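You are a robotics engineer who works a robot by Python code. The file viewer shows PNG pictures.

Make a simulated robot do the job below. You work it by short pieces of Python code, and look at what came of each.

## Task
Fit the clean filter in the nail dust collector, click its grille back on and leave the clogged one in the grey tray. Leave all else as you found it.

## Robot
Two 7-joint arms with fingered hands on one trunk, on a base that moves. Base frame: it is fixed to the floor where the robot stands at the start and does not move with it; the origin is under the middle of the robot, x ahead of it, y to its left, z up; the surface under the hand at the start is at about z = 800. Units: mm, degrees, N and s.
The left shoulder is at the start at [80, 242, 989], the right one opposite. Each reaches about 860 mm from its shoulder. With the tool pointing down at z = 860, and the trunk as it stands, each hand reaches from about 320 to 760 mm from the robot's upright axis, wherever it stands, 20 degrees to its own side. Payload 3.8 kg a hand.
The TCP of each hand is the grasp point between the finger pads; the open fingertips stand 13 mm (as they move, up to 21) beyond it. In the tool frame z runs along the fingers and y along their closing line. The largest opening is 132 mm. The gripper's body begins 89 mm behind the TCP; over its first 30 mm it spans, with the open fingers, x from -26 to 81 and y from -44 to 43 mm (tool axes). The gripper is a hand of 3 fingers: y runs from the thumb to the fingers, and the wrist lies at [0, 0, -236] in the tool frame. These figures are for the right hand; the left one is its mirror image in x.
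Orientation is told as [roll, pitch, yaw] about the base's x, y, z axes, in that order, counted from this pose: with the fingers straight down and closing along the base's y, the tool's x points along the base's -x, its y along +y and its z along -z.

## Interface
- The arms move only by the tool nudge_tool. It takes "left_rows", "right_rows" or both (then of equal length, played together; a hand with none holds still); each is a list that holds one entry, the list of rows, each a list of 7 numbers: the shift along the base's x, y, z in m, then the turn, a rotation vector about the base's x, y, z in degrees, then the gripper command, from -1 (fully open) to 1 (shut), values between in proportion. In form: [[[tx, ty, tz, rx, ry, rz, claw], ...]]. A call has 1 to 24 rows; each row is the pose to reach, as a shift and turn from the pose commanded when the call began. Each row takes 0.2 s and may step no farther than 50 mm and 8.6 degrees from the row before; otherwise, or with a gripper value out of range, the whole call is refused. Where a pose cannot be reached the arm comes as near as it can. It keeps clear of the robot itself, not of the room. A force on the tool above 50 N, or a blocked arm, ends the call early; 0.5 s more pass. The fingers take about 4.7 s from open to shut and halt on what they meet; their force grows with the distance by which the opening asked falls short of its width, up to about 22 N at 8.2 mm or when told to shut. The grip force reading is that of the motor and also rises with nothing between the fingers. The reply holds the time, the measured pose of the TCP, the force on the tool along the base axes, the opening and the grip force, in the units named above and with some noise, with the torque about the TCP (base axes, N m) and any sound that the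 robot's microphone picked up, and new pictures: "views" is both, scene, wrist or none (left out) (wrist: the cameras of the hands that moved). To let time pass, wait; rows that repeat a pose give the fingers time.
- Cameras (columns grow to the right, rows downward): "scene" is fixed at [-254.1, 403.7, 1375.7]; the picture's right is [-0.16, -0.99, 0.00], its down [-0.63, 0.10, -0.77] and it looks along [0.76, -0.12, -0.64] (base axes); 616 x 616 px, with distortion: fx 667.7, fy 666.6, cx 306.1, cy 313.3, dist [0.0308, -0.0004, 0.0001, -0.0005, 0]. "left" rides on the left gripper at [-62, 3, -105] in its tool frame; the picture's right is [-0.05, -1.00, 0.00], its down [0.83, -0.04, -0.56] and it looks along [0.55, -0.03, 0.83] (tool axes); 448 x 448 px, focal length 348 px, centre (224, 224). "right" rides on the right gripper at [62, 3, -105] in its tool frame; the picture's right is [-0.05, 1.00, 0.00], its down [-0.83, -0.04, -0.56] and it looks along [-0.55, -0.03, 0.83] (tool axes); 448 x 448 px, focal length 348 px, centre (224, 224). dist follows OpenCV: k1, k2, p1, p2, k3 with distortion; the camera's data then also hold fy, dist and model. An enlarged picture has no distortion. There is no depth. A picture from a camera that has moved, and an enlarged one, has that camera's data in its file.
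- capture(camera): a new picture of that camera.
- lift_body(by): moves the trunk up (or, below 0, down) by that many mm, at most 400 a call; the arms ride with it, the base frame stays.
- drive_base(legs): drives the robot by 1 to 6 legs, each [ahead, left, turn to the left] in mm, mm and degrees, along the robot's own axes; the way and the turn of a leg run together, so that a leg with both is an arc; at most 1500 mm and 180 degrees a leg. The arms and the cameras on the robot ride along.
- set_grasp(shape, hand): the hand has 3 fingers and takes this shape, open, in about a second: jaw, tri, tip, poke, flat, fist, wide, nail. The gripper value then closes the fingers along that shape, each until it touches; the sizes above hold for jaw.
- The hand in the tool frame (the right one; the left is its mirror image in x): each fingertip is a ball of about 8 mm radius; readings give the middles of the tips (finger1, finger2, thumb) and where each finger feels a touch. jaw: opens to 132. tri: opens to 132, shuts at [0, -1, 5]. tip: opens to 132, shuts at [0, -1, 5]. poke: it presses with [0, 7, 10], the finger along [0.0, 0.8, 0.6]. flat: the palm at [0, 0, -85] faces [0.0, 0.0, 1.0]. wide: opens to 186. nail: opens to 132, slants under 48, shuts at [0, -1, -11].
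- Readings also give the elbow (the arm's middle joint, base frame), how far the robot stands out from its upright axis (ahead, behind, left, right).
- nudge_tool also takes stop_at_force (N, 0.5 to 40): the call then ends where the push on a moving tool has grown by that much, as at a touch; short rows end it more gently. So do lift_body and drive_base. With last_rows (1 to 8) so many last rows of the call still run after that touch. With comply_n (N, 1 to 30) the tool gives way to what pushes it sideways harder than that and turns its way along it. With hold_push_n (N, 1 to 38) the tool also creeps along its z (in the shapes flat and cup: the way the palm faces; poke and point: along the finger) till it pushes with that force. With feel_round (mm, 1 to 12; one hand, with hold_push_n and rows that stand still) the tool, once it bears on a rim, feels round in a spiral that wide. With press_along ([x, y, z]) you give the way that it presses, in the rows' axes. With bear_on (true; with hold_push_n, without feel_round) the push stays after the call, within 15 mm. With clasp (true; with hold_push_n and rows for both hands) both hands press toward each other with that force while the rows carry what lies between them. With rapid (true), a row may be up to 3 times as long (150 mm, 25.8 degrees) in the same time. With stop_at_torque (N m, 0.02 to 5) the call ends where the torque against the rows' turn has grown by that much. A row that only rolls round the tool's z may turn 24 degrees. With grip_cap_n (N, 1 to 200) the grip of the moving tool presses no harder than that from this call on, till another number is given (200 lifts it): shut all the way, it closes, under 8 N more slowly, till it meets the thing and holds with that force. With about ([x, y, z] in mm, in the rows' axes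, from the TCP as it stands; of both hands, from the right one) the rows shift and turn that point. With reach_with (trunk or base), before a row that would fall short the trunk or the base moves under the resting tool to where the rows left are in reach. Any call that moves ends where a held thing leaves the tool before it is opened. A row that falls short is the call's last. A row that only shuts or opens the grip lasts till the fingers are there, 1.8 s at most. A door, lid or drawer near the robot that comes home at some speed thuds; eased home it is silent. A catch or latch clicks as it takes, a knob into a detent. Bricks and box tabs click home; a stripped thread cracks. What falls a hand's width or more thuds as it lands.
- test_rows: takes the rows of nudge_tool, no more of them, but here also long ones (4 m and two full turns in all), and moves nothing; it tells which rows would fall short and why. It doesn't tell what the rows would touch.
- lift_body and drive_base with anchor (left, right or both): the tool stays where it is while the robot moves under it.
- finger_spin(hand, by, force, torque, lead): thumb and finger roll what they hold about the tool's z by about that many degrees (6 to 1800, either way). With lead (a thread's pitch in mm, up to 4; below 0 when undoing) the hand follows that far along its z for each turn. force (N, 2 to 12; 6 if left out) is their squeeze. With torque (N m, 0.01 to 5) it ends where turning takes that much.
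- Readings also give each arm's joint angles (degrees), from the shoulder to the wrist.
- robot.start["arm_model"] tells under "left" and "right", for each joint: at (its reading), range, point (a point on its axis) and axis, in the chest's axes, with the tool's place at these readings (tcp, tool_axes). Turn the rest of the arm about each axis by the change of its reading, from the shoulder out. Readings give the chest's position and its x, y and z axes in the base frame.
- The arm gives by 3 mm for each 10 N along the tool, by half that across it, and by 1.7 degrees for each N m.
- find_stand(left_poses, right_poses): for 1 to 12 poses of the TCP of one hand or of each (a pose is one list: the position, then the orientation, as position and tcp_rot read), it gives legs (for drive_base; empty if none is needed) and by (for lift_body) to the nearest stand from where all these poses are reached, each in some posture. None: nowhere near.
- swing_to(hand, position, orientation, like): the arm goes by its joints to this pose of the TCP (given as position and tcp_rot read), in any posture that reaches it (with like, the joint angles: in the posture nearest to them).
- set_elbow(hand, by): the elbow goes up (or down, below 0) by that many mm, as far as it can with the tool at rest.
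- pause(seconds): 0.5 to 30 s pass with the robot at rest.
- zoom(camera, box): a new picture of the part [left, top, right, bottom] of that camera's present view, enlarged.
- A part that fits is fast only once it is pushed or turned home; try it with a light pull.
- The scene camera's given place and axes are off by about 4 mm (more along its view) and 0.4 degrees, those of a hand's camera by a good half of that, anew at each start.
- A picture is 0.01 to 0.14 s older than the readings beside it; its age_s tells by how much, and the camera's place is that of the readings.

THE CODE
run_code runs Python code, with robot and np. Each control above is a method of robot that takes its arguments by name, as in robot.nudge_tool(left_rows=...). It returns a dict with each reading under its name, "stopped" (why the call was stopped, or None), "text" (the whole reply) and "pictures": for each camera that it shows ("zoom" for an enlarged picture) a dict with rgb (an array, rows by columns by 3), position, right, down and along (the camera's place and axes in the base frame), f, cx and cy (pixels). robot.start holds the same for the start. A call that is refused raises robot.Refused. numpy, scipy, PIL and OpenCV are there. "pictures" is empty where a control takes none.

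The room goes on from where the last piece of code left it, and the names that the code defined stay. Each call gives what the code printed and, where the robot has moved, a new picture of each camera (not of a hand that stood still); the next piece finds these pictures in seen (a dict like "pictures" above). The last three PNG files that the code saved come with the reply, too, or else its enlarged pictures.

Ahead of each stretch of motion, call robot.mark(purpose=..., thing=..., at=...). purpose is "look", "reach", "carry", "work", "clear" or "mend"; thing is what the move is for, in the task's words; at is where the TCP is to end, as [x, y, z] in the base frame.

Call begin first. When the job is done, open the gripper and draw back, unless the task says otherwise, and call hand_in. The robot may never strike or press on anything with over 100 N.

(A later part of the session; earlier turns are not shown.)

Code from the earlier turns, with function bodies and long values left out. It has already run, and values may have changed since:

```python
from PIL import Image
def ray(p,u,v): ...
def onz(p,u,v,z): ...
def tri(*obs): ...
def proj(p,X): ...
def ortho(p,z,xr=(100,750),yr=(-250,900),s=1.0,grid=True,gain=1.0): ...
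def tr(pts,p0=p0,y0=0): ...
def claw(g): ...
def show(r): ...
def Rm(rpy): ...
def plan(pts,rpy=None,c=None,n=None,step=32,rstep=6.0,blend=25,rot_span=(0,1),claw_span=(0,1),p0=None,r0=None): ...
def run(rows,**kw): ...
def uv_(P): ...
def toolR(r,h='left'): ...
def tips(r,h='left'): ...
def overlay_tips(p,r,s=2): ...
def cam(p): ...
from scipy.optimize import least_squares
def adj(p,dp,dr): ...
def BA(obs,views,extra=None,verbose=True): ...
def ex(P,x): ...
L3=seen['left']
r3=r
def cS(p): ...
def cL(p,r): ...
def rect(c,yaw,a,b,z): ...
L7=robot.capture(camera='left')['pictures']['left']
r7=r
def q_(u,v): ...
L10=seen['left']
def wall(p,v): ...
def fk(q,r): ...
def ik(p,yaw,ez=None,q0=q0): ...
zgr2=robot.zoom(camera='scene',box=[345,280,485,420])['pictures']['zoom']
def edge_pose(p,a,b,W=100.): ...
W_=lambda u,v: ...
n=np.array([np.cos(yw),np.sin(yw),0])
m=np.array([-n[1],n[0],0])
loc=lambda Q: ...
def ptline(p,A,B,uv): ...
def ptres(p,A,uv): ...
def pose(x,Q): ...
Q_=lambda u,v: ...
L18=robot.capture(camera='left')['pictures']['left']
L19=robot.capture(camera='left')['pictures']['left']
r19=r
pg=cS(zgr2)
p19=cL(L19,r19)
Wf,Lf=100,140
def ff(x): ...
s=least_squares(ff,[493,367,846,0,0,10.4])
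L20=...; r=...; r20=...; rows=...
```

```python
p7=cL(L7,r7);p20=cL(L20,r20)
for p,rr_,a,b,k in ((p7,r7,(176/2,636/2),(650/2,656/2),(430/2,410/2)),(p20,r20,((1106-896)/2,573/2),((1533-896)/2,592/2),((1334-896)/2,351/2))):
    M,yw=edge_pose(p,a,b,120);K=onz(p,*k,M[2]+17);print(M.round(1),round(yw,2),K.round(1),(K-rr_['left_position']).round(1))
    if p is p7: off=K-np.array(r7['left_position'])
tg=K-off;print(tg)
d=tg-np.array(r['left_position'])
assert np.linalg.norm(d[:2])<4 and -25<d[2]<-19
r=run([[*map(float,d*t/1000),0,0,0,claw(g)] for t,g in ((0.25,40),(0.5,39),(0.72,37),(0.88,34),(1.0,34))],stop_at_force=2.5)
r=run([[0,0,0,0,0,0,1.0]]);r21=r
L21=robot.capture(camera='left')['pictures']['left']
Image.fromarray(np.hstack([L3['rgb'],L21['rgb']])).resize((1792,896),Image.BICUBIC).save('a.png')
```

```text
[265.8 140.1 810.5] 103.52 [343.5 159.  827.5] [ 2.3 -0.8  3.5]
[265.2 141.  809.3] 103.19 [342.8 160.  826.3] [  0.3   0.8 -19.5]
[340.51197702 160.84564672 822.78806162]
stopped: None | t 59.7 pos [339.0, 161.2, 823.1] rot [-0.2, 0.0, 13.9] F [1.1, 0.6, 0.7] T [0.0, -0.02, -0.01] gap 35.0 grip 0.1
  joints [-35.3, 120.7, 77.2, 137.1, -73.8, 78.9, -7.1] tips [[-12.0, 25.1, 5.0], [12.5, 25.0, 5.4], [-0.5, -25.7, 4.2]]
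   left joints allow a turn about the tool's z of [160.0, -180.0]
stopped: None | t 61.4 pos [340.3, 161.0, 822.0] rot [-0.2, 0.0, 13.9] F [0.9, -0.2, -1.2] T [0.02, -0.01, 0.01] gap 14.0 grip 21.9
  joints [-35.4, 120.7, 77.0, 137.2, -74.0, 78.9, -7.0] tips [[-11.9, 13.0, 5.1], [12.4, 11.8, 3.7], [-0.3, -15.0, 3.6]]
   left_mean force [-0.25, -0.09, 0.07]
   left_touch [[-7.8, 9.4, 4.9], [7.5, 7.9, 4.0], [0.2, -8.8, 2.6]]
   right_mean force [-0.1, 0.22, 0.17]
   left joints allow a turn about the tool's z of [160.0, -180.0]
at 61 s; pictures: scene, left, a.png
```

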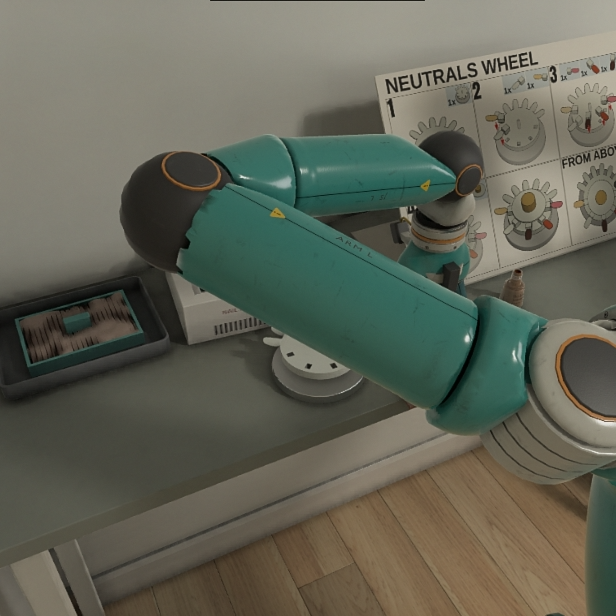

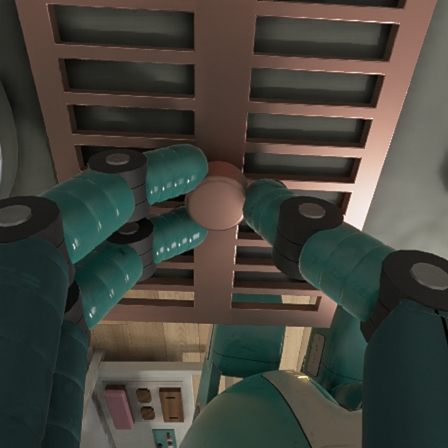

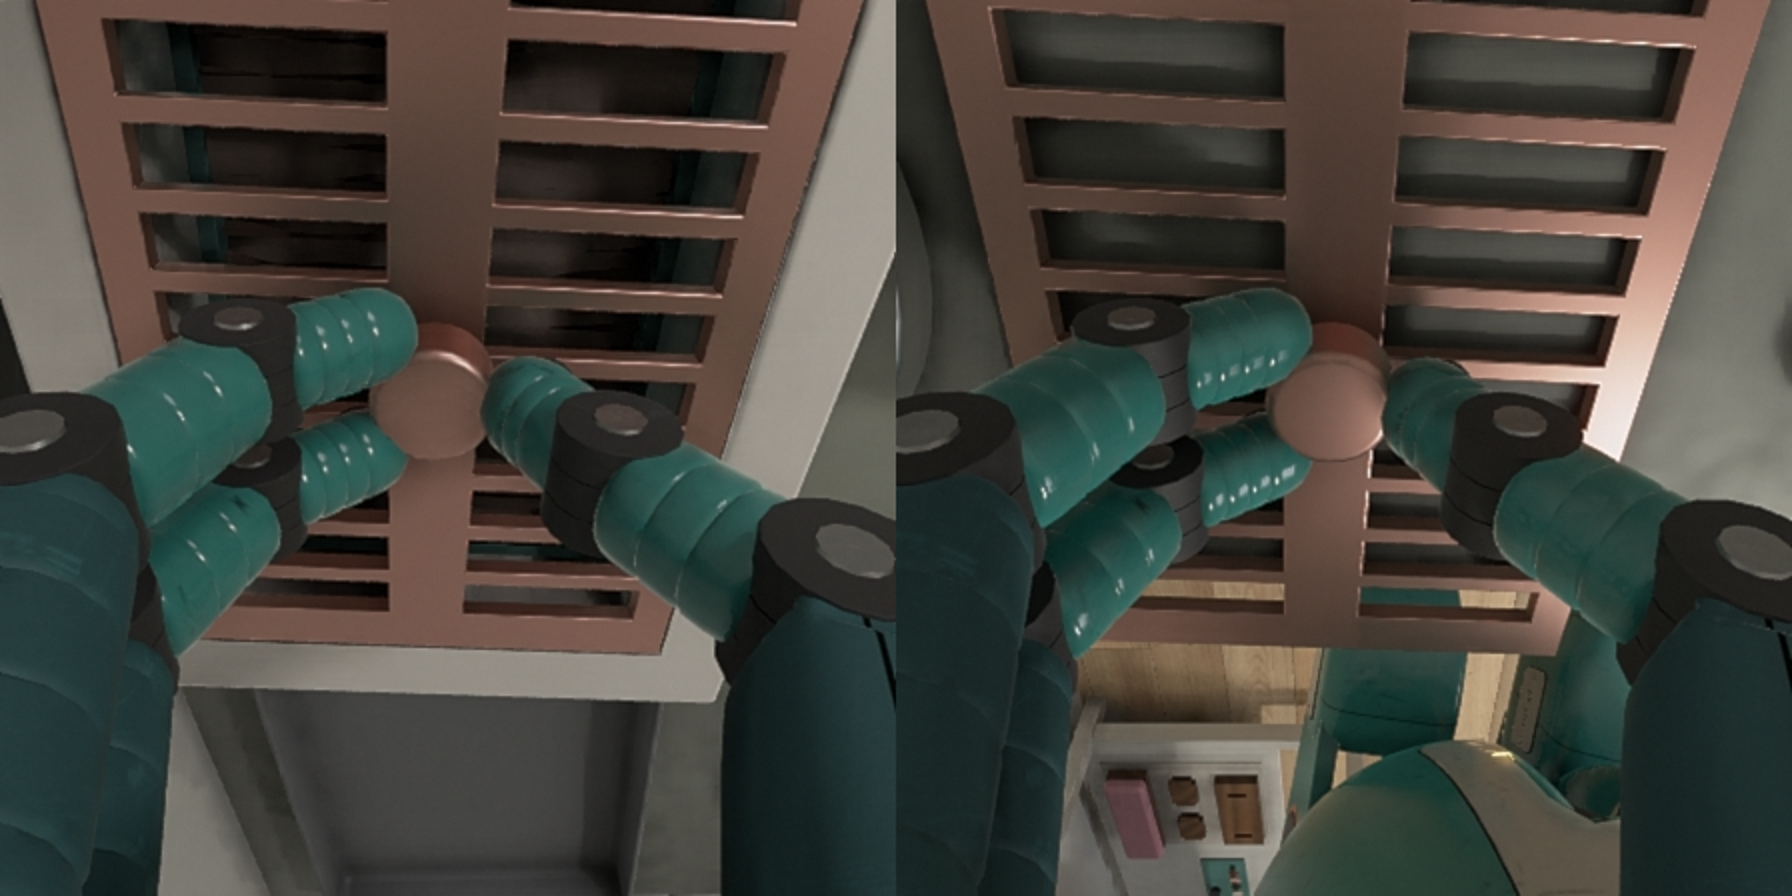

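```python
robot.mark(purpose='carry',thing='grille, back onto the collector',at=[493,367,886])
rows=plan([[340.3,161,922],[395,285,926],[493,367,922],[493,367,901]],rpy=[0,0,-79.8],n=22,rot_span=(0.2,0.93),blend=35)
print(np.abs(np.diff(np.array(rows)[:,5])).max());t=robot.test_rows(left_rows=[rows])['text'];print(t)
r=run(rows);r22=r
L22=robot.capture(camera='left')['pictures']['left']
def four():
    Z=[robot.zoom(camera='left',box=b)['pictures']['zoom'] for b in([0,0,150,150],[298,0,448,150],[60,270,160,370],[275,270,375,370])]
    Image.fromarray(np.vstack([np.hstack([Z[0]['rgb'],Z[1]['rgb']]),np.hstack([Z[2]['rgb'],Z[3]['rgb']])])).save('b.png');return Z
Image.fromarray(L22['rgb']).resize((1344,1344),Image.BICUBIC).save('a.png')
Z22=four()
```

```text
6.291961824271937
every row is in reach
left fingertips at the last pose, as now bent (base frame): [[508.0, 358.0, 897.0], [502.0, 382.0, 898.0], [478.0, 365.0, 899.0]]
stopped: None | t 66.2 pos [493.1, 366.9, 902.7] rot [0.3, 0.4, -79.6] F [0.0, 1.1, -1.1] T [0.03, -0.03, 0.02] gap 13.3 grip 21.7
  joints [-39.0, 119.3, 79.8, 85.3, -73.0, 95.2, -151.4] tips [[-11.9, 13.0, 5.1], [11.5, 12.0, 4.6], [-0.3, -15.0, 3.6]]
   left_touch [[-7.6, 8.4, 5.1], [7.4, 7.7, 5.5], [-1.2, -9.5, 4.4]]
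   left joints allow a turn about the tool's z of [20.0, -320.0]
at 66 s; pictures: scene, left, a.png, b.png
```

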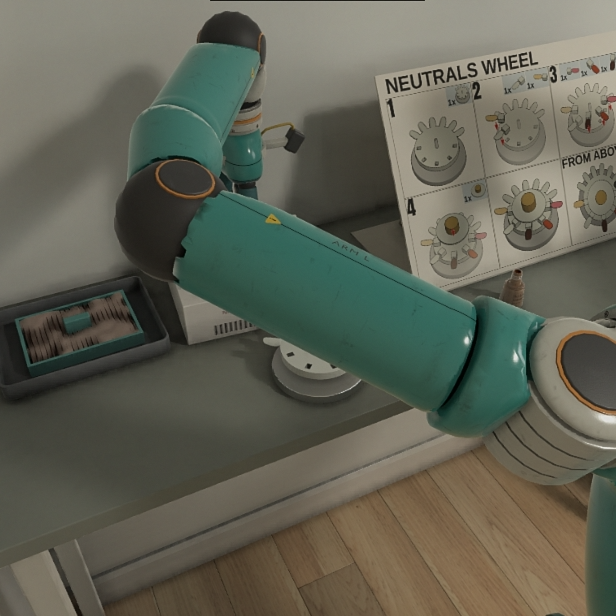

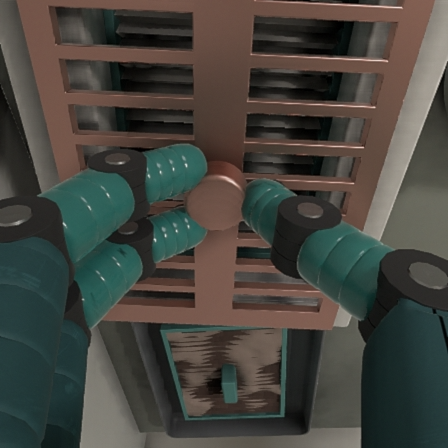

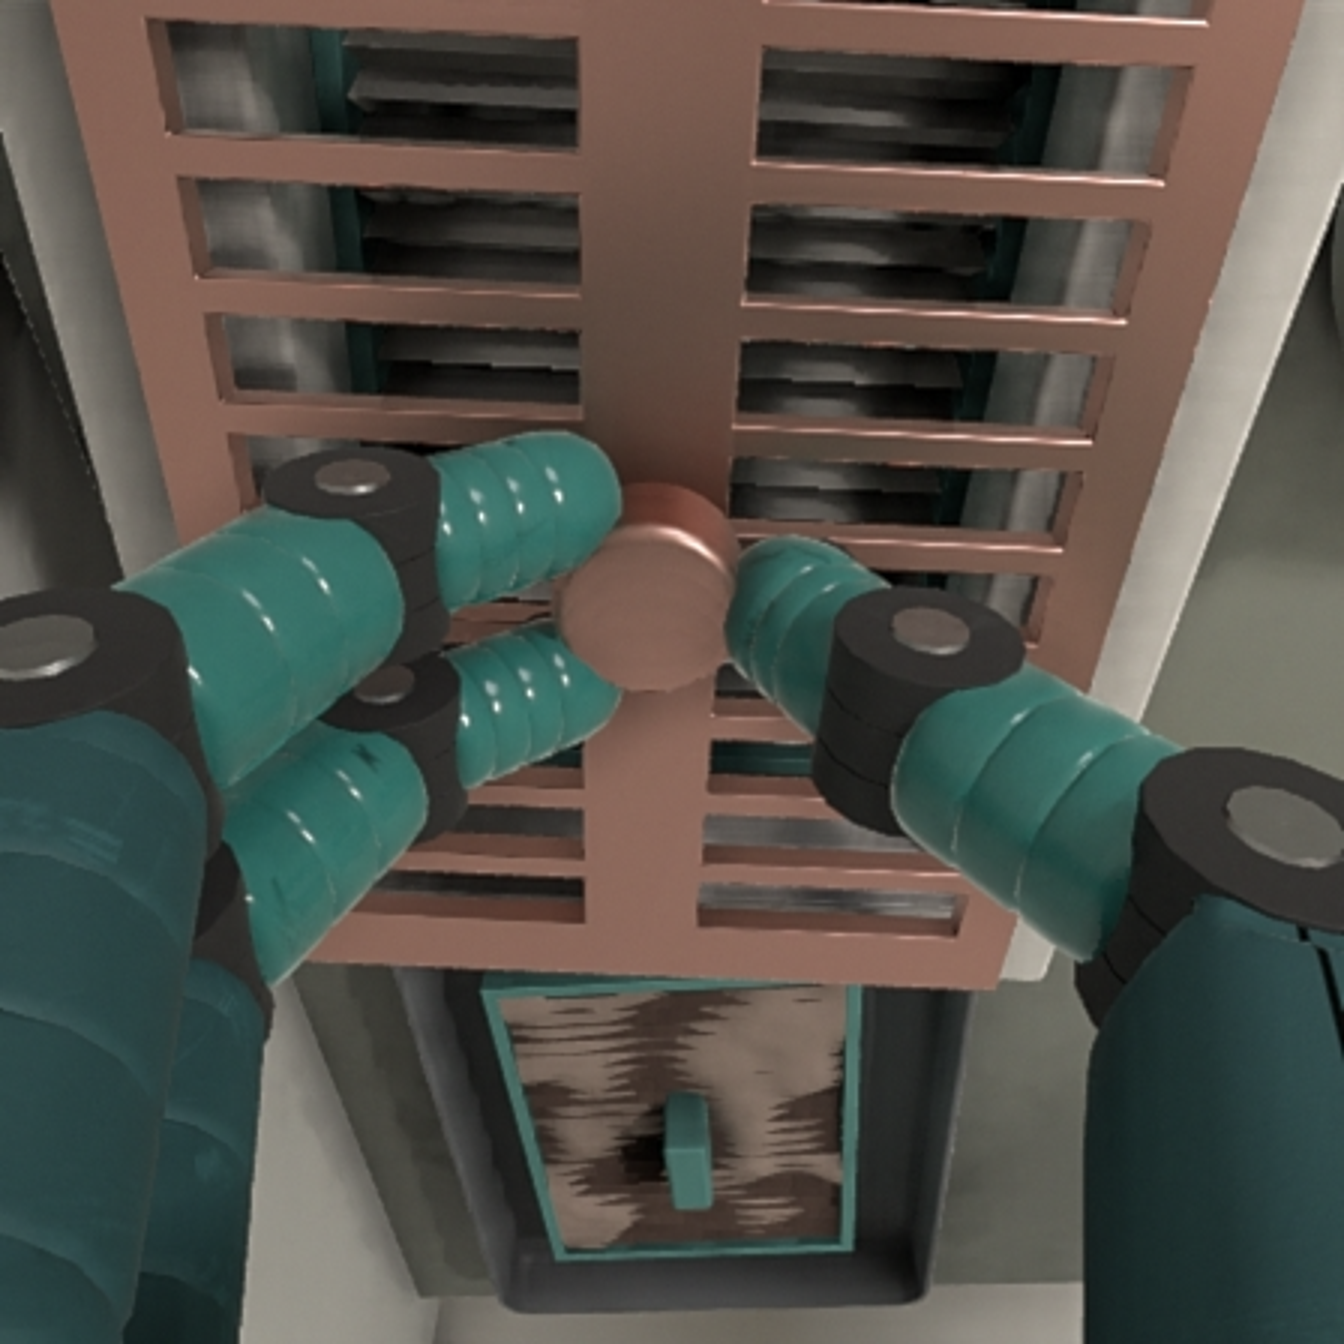

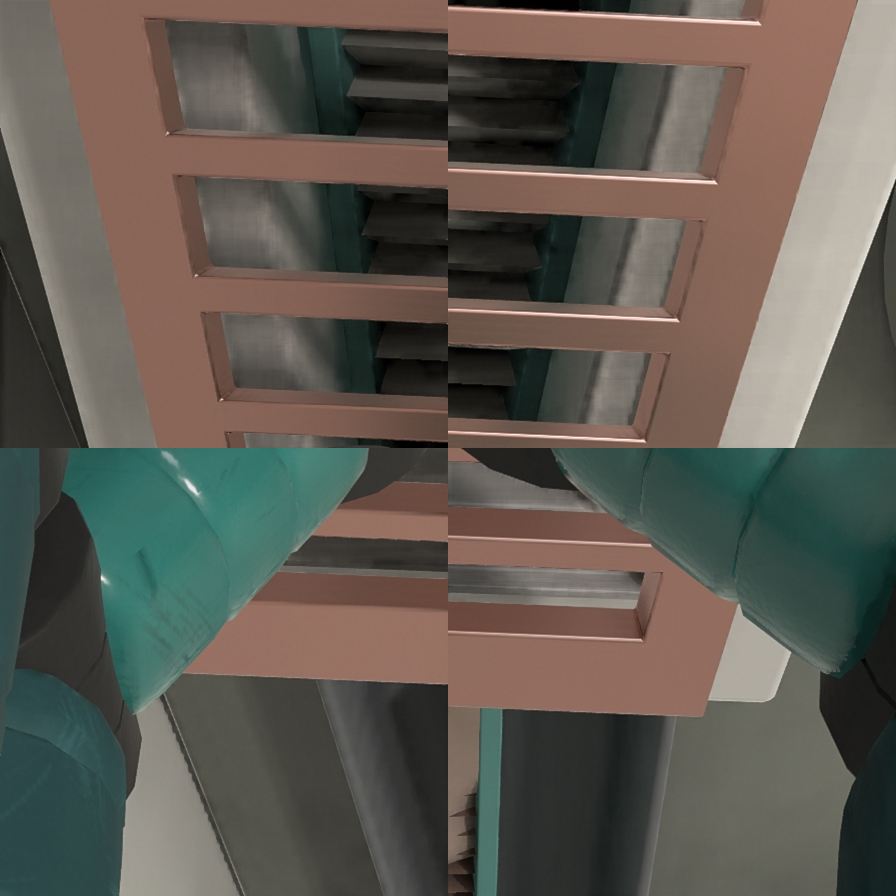

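```python
def corners(x,W,L): return pose(x,[[W/2,L/2,0],[-W/2,L/2,0],[-W/2,-L/2,0],[W/2,-L/2,0]])
def rres(x,W,L,far,near,left):
    fl,nl,nr,fr=corners(x,W,L)
    return [ptline(p,fl,fr,q) for p,q in far]+[ptline(p,nl,nr,q) for p,q in near]+[ptline(p,fl,nl,q) for p,q in left]
p3=cL(L3,r3);h=lambda *qs:[(p3,np.array(q)/2) for q in qs]
g3=least_squares(lambda x:rres(x,120,160,h((38,0),(121,367)),h((862,0),(722,452),(661,655)),h((200,638),(661,655))),[493,367,872,0,0,10.4])
print('seated grille',g3.x.round(2).tolist(),g3.fun.round(1))
c3=least_squares(lambda y:rres(np.r_[g3.x[:2]+n[:2]*y[0],g3.x[2:5],y[1]],y[2],y[3],h((0,298),(30,392)),h((896,250),(793,497)),h((180,685),(712,703))),[0,10.4,160,200])
print('collector: offset, yaw, W, L',c3.x.round(2),c3.fun.round(1))
h=lambda *qs:[(p19,np.array(q)/3) for q in qs]
c19=least_squares(lambda y:rres(y[:6],122,162,h((192,1148),(161,975)),h((1044,1183),(1120,962),(1343,372),(1210,720)),h((192,1148),(1044,1183)))+rres(y[:6],160,y[6],[],[],h((165,1226),(1120,1264))),[493,367,872,0,0,10.4,200])
print('from L19',c19.x.round(2).tolist(),c19.fun.round(1))
Z=[cL(z,r22) for z in Z22];p22=cL(L22,r22)
g=least_squares(lambda x:rres(x,120,160,[(Z[0],(50,0)),(Z[0],(157,447))],[(Z[1],(410,0)),(Z[1],(271,447)),(Z[3],(255,269))],[(Z[2],(185,225)),(Z[2],(447,236)),(Z[3],(255,269))]),[493,367,888,0,0,10.4])
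print('grille',g.x.round(2).tolist(),g.fun.round(1))
for Lo in (c3.x[3],c19.x[6]):
  c=least_squares(lambda x:rres(x,c3.x[2],Lo,[(Z[0],(0,130)),(Z[0],(88,447)),(p22,(121/3,580/3))],[(Z[1],(447,178)),(Z[1],(347,447)),(p22,(1150/3,730/3)),(Z[3],(342,207))],[(Z[3],(264,252)),(Z[3],(317,254))])+rres(x,122,162,[],[],[(Z[3],(2,147)),(Z[3],(188,153)),(Z[2],(287,117)),(Z[2],(447,123))])+[(x[3]-g3.x[3])*1.5,(x[4]-g3.x[4])*1.5],[493,367,872,0,0,10.4])
  print('collector',c.x.round(2).tolist(),c.fun.round(1),'diff',(c.x-g.x).round(2))
```

```text
seated grille [494.94, 366.14, 870.97, 1.22, 0.07, 10.2] [-0.   0.   0.1 -0.4  0.3  0.  -0. ]
collector: offset, yaw, W, L [1.9000e-01 9.8500e+00 1.5774e+02 1.9585e+02] [-0.3  0.4  1.  -1.2  0.7 -0.7]
from L19 [491.05, 367.65, 866.41, 2.29, -0.63, 9.04, 197.16] [-0.   0.   0.9 -0.9  0.6 -0.7  0.2 -0.2 -0.2  0.2]
grille [495.31, 365.31, 888.85, 1.12, 0.87, 10.89] [-0.   0.  -0.1  0.2 -0.1  0.  -0.   0. ]
collector [494.7, 364.6, 871.64, 1.03, 0.21, 10.24] [-0.4  0.6 -0.2 -0.4 -0.6  2.9 -1.9  0.1  0.   0.3 -0.2 -0.  -0.2 -0.3
  0.2] diff [ -0.61  -0.7  -17.21  -0.09  -0.65  -0.64]
collector [494.58, 364.62, 871.62, 0.95, 0.07, 10.28] [-0.3  0.6 -0.3 -0.4 -0.6  2.9 -1.9 -0.2 -0.3  0.5  0.2 -0.1 -0.2 -0.4
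  0. ] diff [ -0.73  -0.69 -17.23  -0.17  -0.79  -0.61]
at 66 s; pictures: none, as the robot has not moved
```

```python
rv=m*(-0.7)+np.array([0,0,-0.45])
rows=[]
for z in (3,6,8,10,11.5,13,14.5,16,17.5,19):
    t=min(1,z/6);rows.append([float(v) for v in(-0.0006*t,-0.0007*t,-z/1000,*(rv*t),1.0)])
r=run(rows,stop_at_force=3);r23=r
L23=robot.capture(camera='left')['pictures']['left']
Image.fromarray(np.hstack([L3['rgb'],L23['rgb']])).resize((1792,896),Image.BICUBIC).save('a.png')
```

```text
stopped: stopped in row 10 (left hand): the force on the tool changed by as much as was asked; the commanded pose now lies on the row's line, as far along as the tool got | t 68.8 pos [492.4, 366.0, 886.0] rot [0.7, 0.2, -80.1] F [0.3, 0.5, 1.1] T [-0.03, -0.01, -0.01] gap 13.5 grip 21.6
  joints [-39.9, 118.4, 78.4, 87.4, -73.2, 92.0, -151.3] tips [[-11.9, 13.0, 5.1], [11.5, 12.0, 4.6], [-0.3, -15.0, 3.6]]
   left_touch [[-6.7, 9.7, 5.3], [7.7, 8.2, 4.8], [0.2, -9.7, 4.3]]
   left joints allow a turn about the tool's z of [20.0, -320.0]
   stopped in row 10 (left hand) the force on the tool changed by as much as was asked; the commanded pose now lies on the row's line, as far along as the tool got
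at 69 s; pictures: scene, left, a.png
```

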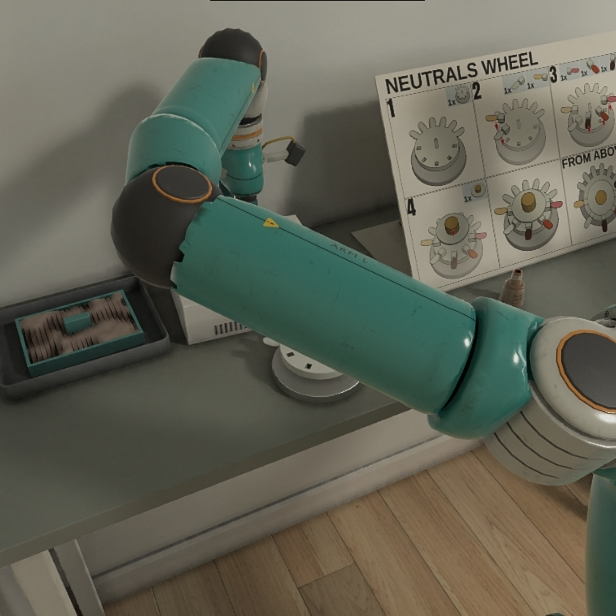

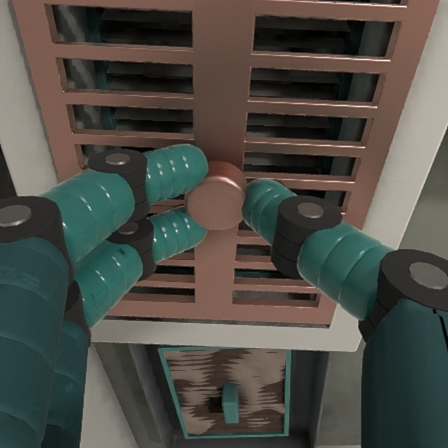

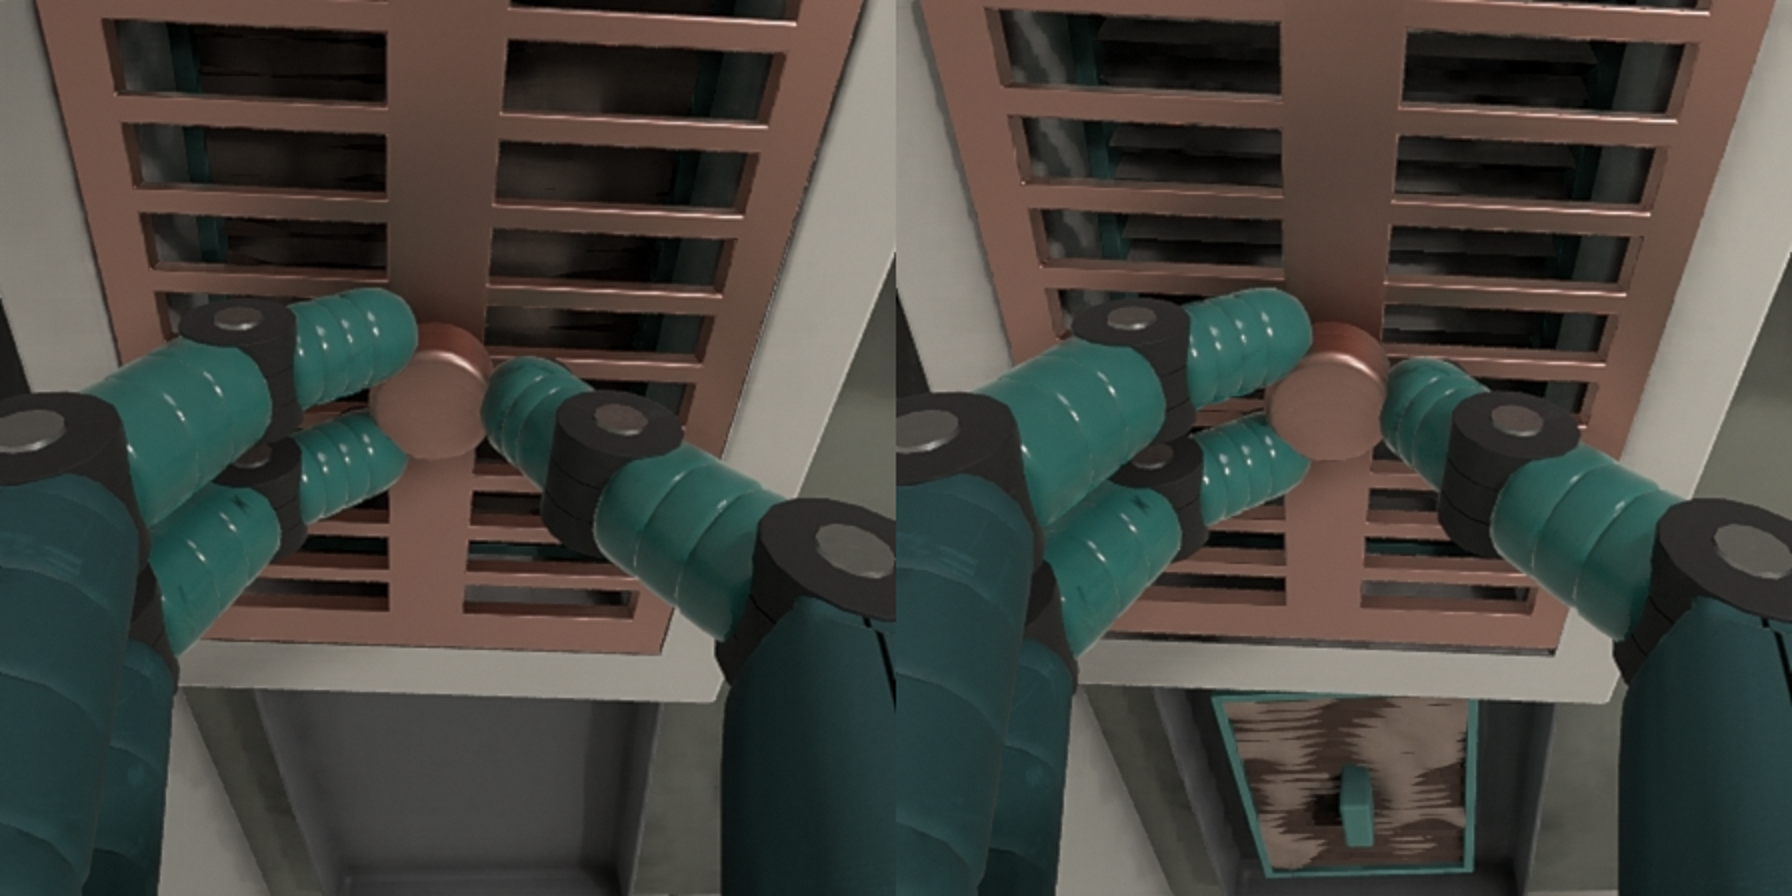

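```python
Z23=four()
Image.fromarray(np.vstack([L3['rgb'][295:365,60:380],L23['rgb'][295:365,60:380]])).resize((1600,700),Image.BICUBIC).save('a.png')
print(r['text'])
```

```text
time_s: 68.8
left_position: [492.4, 366.0, 886.0]
left_tcp_rot: [0.7, 0.2, -80.1]
left_ft_force: [0.3, 0.5, 1.1]
left_wrist_torque: [-0.03, -0.01, -0.01]
left_finger_gap: 13.5
left_grasp_force: 21.6
left_shape: jaw
left_fingertips: [[-11.9, 13.0, 5.1], [11.5, 12.0, 4.6], [-0.3, -15.0, 3.6]]
left_touch: [[-6.7, 9.7, 5.3], [7.7, 8.2, 4.8], [0.2, -9.7, 4.3]]
left_joint angles: [-39.9, 118.4, 78.4, 87.4, -73.2, 92.0, -151.3]
left_elbow: [199.1, 435.0, 1099.9]
right_position: [370.4, -145.9, 1001.9]
right_tcp_rot: [-0.1, 0.0, -0.1]
right_ft_force: [0.3, -0.8, -0.4]
right_wrist_torque: [0.03, 0.01, 0.03]
right_finger_gap: 131.8
right_grasp_force: 0.0
right_shape: jaw
right_fingertips: [[12.1, 73.8, 5.0], [-12.2, 74.1, 5.3], [0.5, -75.7, 3.8]]
right_joint angles: [141.5, 57.2, -62.5, 113.5, 122.8, -103.6, 4.9]
right_elbow: [372.2, -430.1, 1153.1]
left joints allow a turn about the tool's z of: [20.0, -320.0]
trunk travel left (down, up): [-302.0, 180.0]
robot x, y, heading: [0.8, -80.4, -0.0]
stands out: [549.0, 289.0, 589.0, 413.0]
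chest position: [55.0, -84.8, 1003.4]
chest axes: [[0.8443, 0.0, -0.5358], [0.0, 1.0, 0.0], [0.5358, -0.0001, 0.8443]]
stopped in row 10 (left hand): the force on the tool changed by as much as was asked; the commanded pose now lies on the row's line, as far along as the tool got
at 69 s; pictures: b.png, a.png
```

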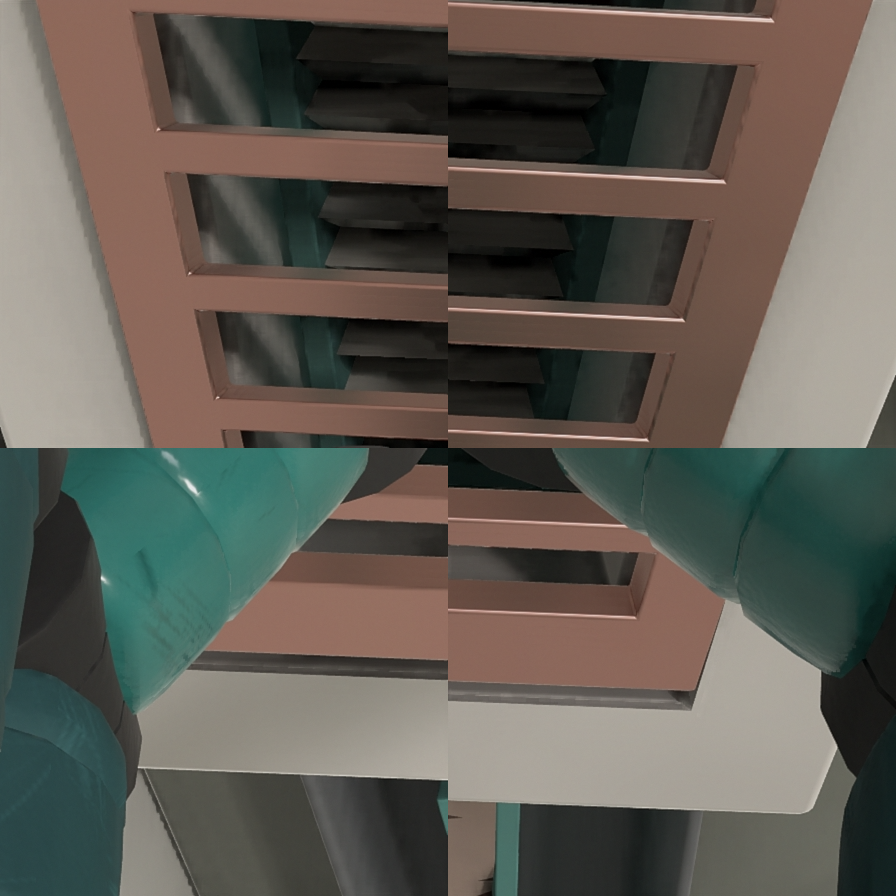

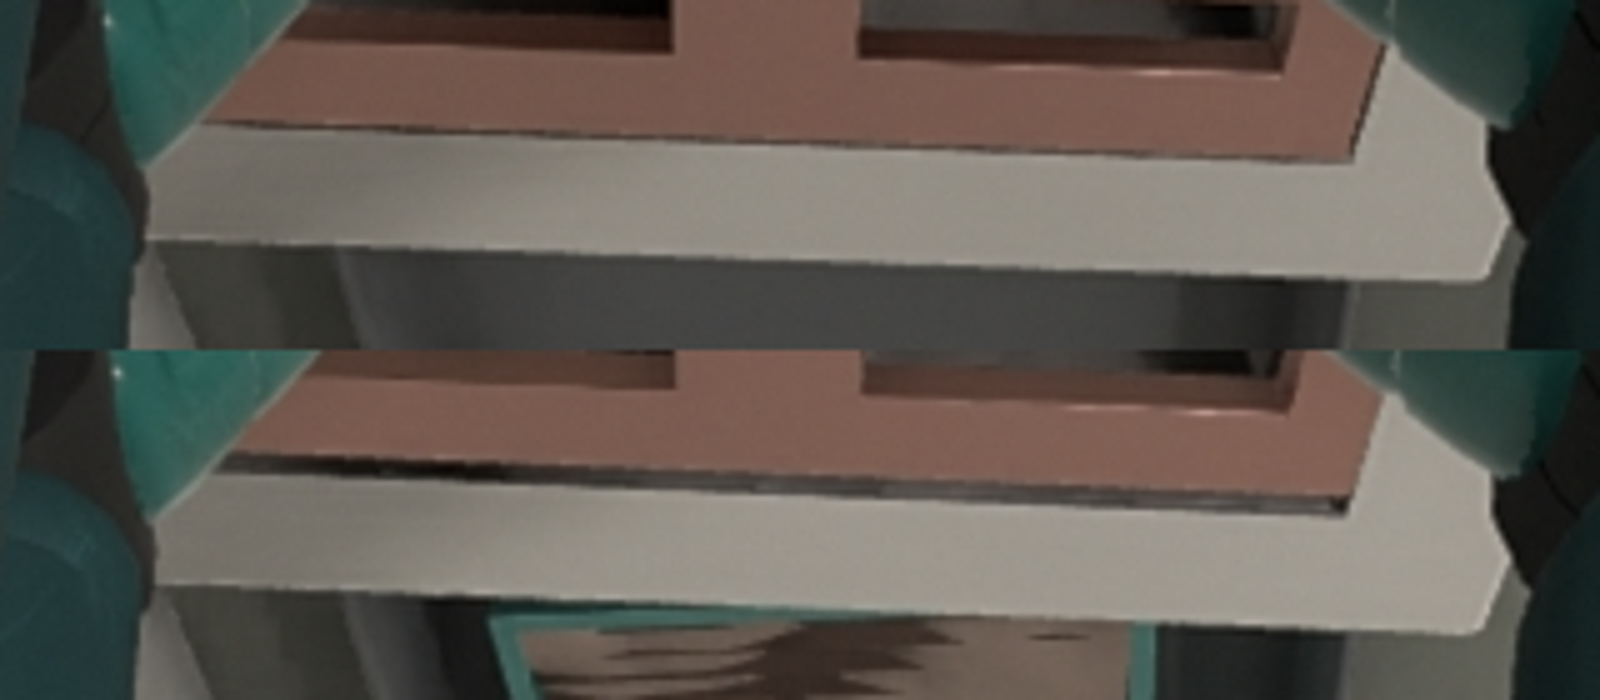

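```python
Z=[cL(z,r23) for z in Z23];p23=cL(L23,r23)
g=least_squares(lambda x:rres(x,120,160,[(Z[0],(40,0)),(Z[0],(151,447))],[(Z[1],(421,0)),(Z[1],(274,447)),(Z[3],(248,243))],[(Z[2],(205,203)),(Z[2],(447,212)),(Z[3],(0,233)),(Z[3],(248,243))]),[493,367,872,0,0,10.4])
print('grille',g.x.round(2).tolist(),g.fun.round(1));print(corners(g.x,120,160).round(1))
c=least_squares(lambda x:rres(x,c3.x[2],196.5,[(Z[0],(0,420))],[(Z[1],(447,380)),(p23,((1688-896)/2,497/2)),(Z[3],(388,300))],[(Z[2],(140,320)),(Z[3],(355,365))])+rres(x,122,162,[],[(Z[3],(244,262))],[(Z[2],(190,221)),(Z[3],(244,262))])+[(x[3]-g3.x[3])*1.5,(x[4]-g3.x[4])*1.5],[493,367,872,0,0,10.4])
print('collector',c.x.round(2).tolist(),c.fun.round(1),'diff',(c.x-g.x).round(2))
print(Rm(c.x[3:]).inv().apply(corners(g.x,120,160)-c.x[:3]).round(1))
```

```text
grille [494.96, 361.69, 873.02, -0.58, -0.23, 10.11] [ 0.  -0.  -0.3  0.6 -0.3  0.1 -0.1 -0.   0. ]
[[540.  451.  872.5]
 [421.9 429.9 872. ]
 [449.9 272.4 873.6]
 [568.1 293.5 874.1]]
collector [494.38, 364.19, 870.56, 1.0, -0.52, 9.6] [ 0.   0.7 -1.2  0.5  0.4 -0.1 -0.1  0.1 -0.3 -0.3 -0.9] diff [-0.58  2.5  -2.46  1.58 -0.28 -0.51]
[[ 59.5  78.    0. ]
 [-60.5  76.9   0.6]
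 [-59.1 -83.    5. ]
 [ 60.9 -82.    4.4]]
at 69 s; pictures: none, as the robot has not moved
```

```python
robot.mark(purpose='work',thing='grille, slid into its recess and pressed home',at=[492,368.7,883])
rows=[]
for sm,dz,an in ((1.5,0,0),(2.8,0,0),(2.8,-0.8,0.5),(2.8,-1.8,1.0),(2.8,-2.8,1.0),(2.8,-3.8,1.0)):
    rows.append([float(v) for v in (*((m*sm+[0,0,dz])/1000),*(n*an+np.array([0,0,-0.2])),1.0)])
r=run(rows,stop_at_force=5);r24=r
L24=robot.capture(camera='left')['pictures']['left']
Image.fromarray(np.hstack([L3['rgb'],L24['rgb']])).resize((1792,896),Image.BICUBIC).save('a.png')
Z24=four()
```

```text
stopped: None | t 70.2 pos [491.6, 368.3, 884.7] rot [1.1, 0.9, -80.3] F [0.8, -0.5, 2.9] T [-0.01, -0.03, 0.01] gap 13.5 grip 22.2
  joints [-39.8, 118.1, 78.1, 88.0, -74.0, 91.7, -151.4] tips [[-11.9, 13.0, 5.1], [11.5, 12.0, 4.6], [-0.3, -15.0, 3.6]]
   left_touch [[-8.0, 8.8, 5.3], [7.8, 8.1, 4.4], [-0.5, -8.6, 3.8]]
   left joints allow a turn about the tool's z of [20.0, -320.0]
   heard snap
at 70 s; pictures: scene, a.png, b.png
```

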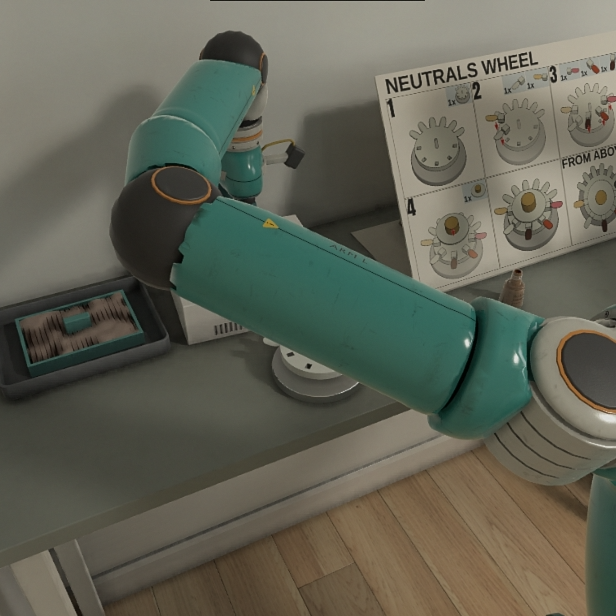

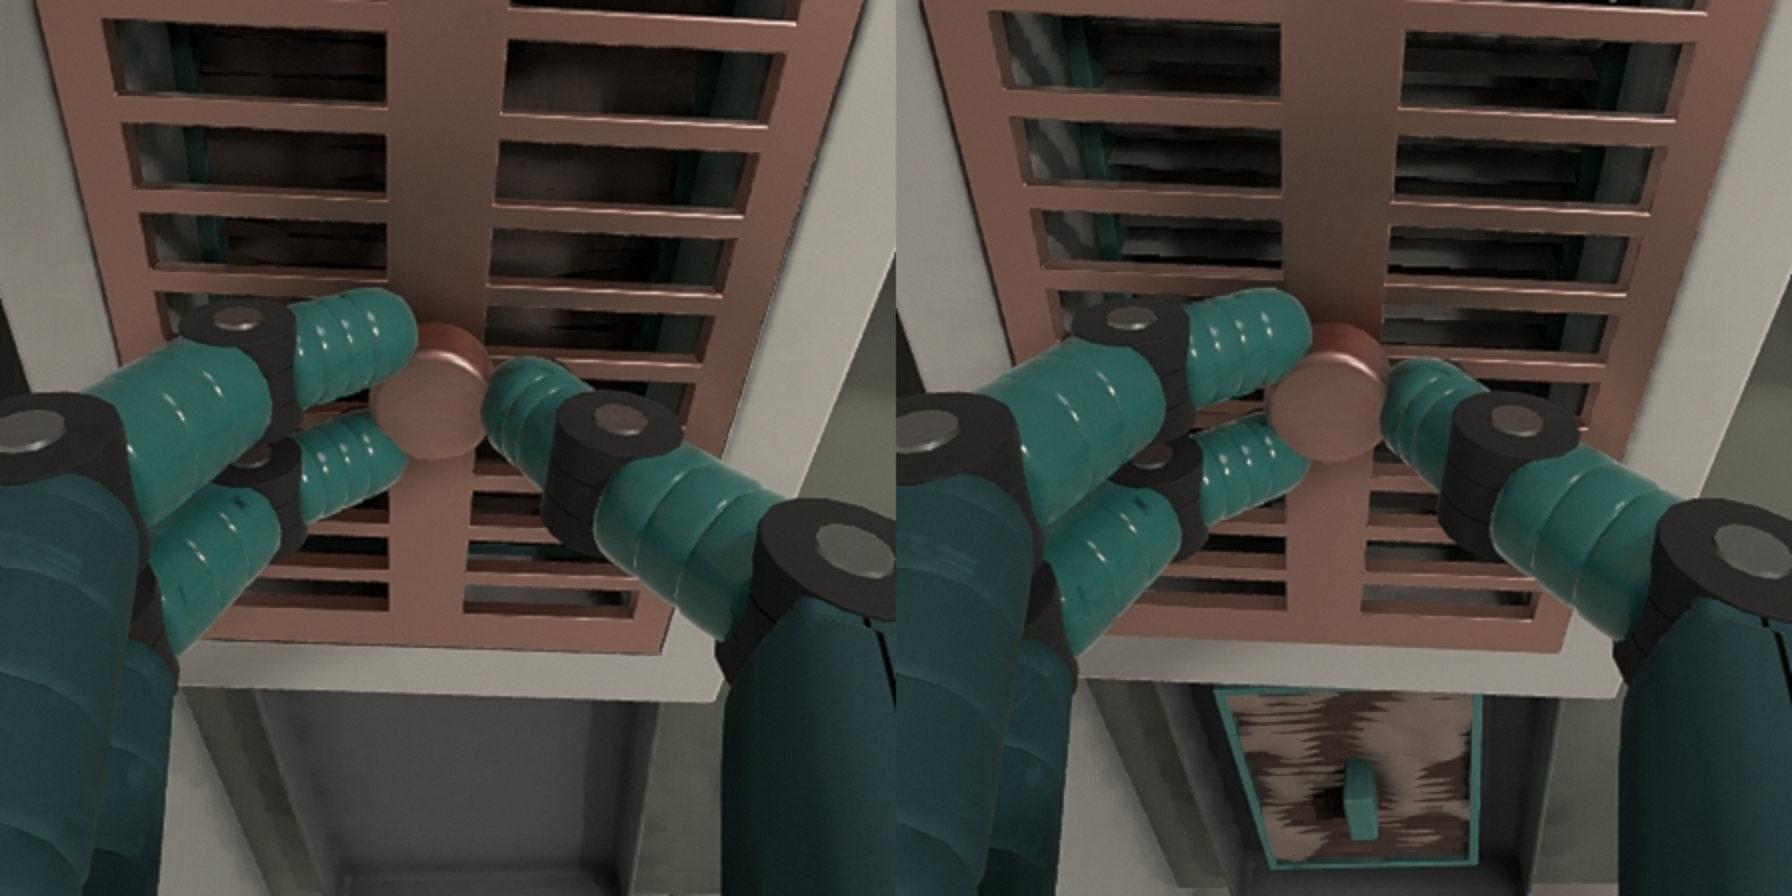

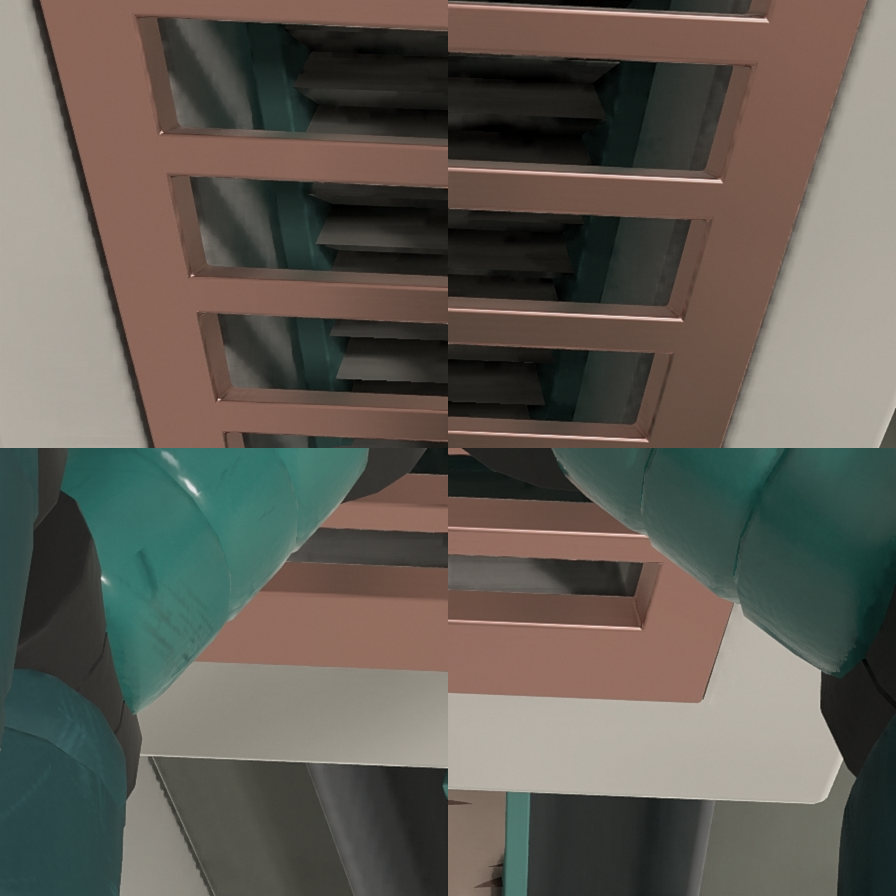

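```python
robot.mark(purpose='work',thing='grille, pressed home',at=[491.6,368.3,883])
r=run([[0,0,-z/1000,0,0,0,1.0] for z in (1.2,2.4,3.2,3.2,3.2)],stop_at_force=14);r25=r
L25=robot.capture(camera='left')['pictures']['left']
Image.fromarray(np.hstack([L3['rgb'],L25['rgb']])).resize((1792,896),Image.BICUBIC).save('a.png')
```

```text
stopped: None | t 71.3 pos [490.6, 369.5, 883.8] rot [1.2, 0.8, -80.3] F [0.5, -0.4, 10.7] T [-0.02, 0.0, -0.01] gap 13.6 grip 22.1
  joints [-39.8, 118.1, 77.9, 88.1, -74.0, 91.3, -151.5] tips [[-11.9, 13.0, 5.1], [11.5, 12.0, 4.6], [-0.3, -15.0, 3.6]]
   left_mean force [1.7, -0.34, 9.9]
   left_touch [[-8.2, 8.7, 5.4], [8.9, 8.9, 4.6], [-1.5, -9.0, 3.9]]
   right_mean force [-0.32, -0.1, -0.37]
   left joints allow a turn about the tool's z of [20.0, -320.0]
at 71 s; pictures: scene, a.png
```

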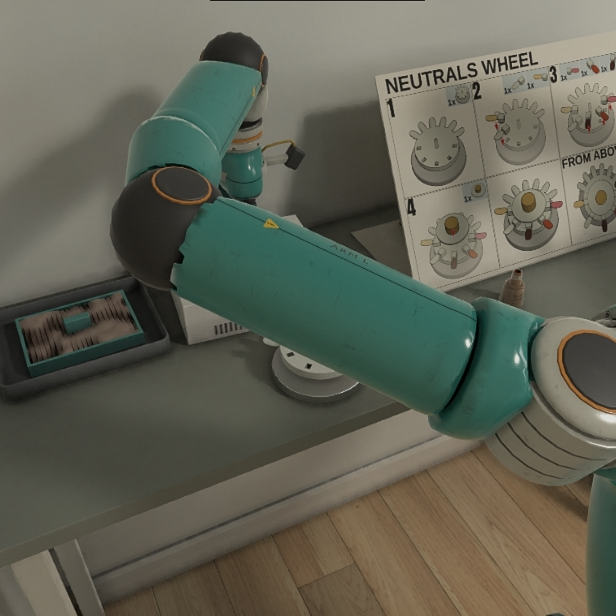

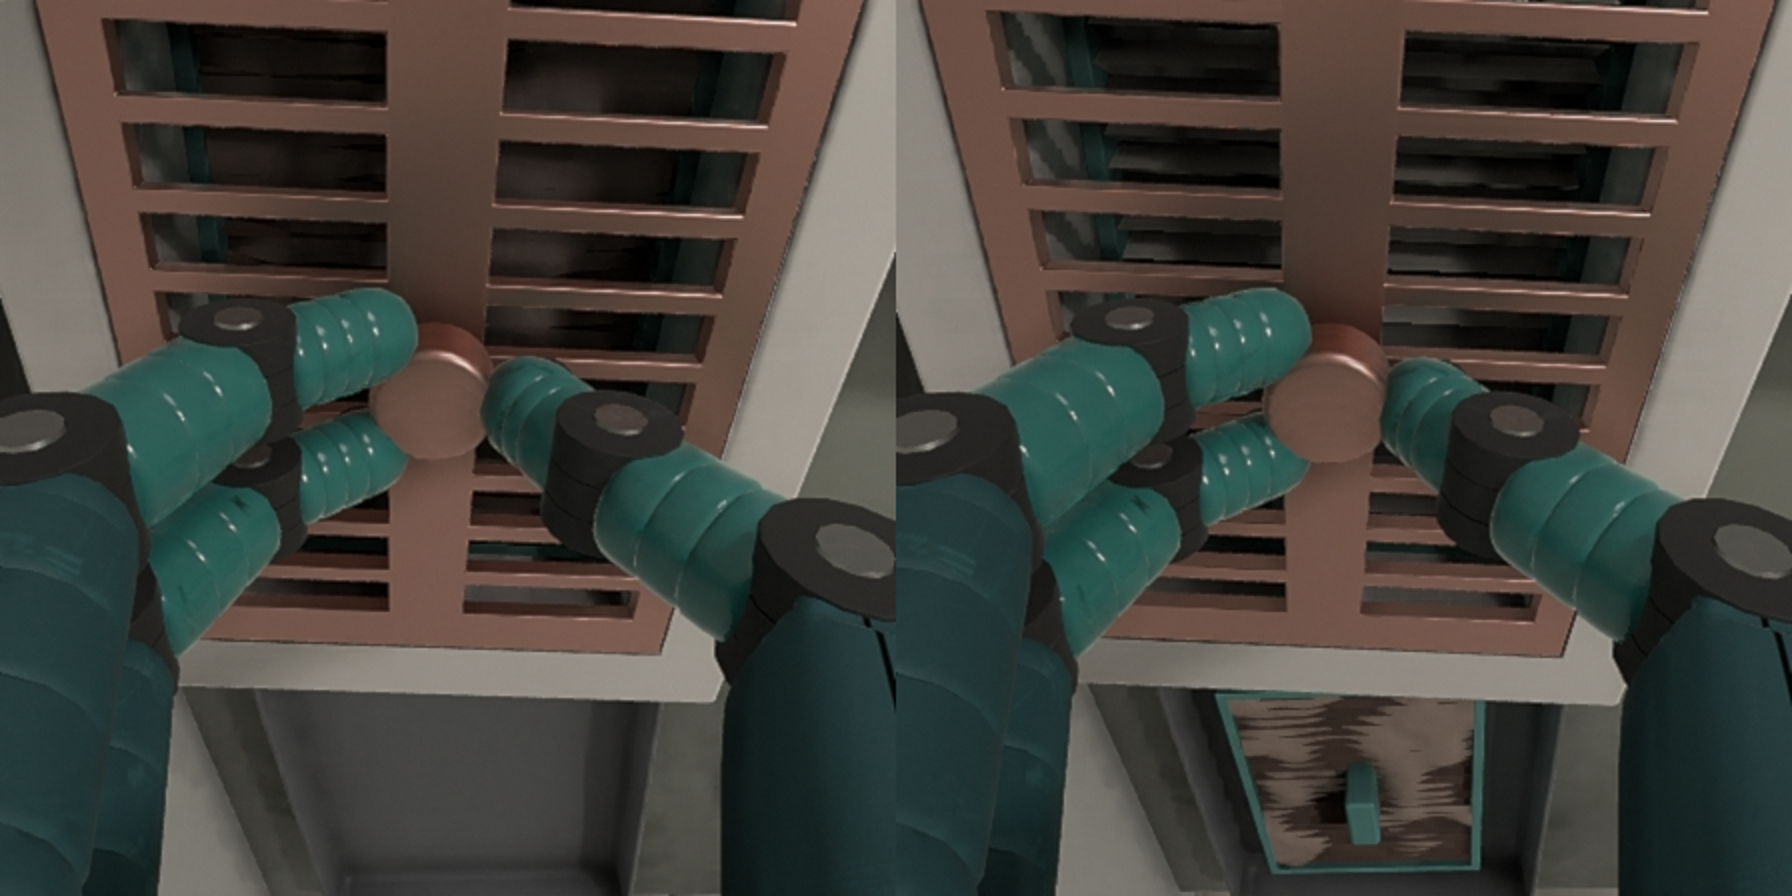

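```python
robot.mark(purpose='work',thing='grille, light pull to check its catch',at=[491,369,886])
r=run([[0,0,z/1000,0,0,0,1.0] for z in (2,3.8,4.9,4.9,4.9,4.9)]);r26=r
L26=robot.capture(camera='left')['pictures']['left']
Image.fromarray(np.hstack([L25['rgb'],L26['rgb']])).resize((1792,896),Image.BICUBIC).save('a.png')
```

```text
stopped: None | t 72.6 pos [491.5, 369.4, 883.0] rot [1.0, 1.0, -80.6] F [1.8, -2.1, 0.0] T [-0.06, -0.04, -0.01] gap 13.6 grip 21.6
  joints [-39.6, 118.1, 77.8, 88.0, -73.9, 91.6, -151.5] tips [[-11.9, 13.0, 5.1], [11.5, 12.0, 4.6], [-0.3, -15.0, 3.6]]
   left_mean force [1.77, -2.65, 0.22]
   left_touch [[-7.4, 9.2, 5.2], [8.1, 7.6, 5.4], [-0.8, -8.7, 3.8]]
   right_mean force [-0.35, -0.14, -0.11]
   left joints allow a turn about the tool's z of [20.0, -320.0]
at 73 s; pictures: scene, a.png
```

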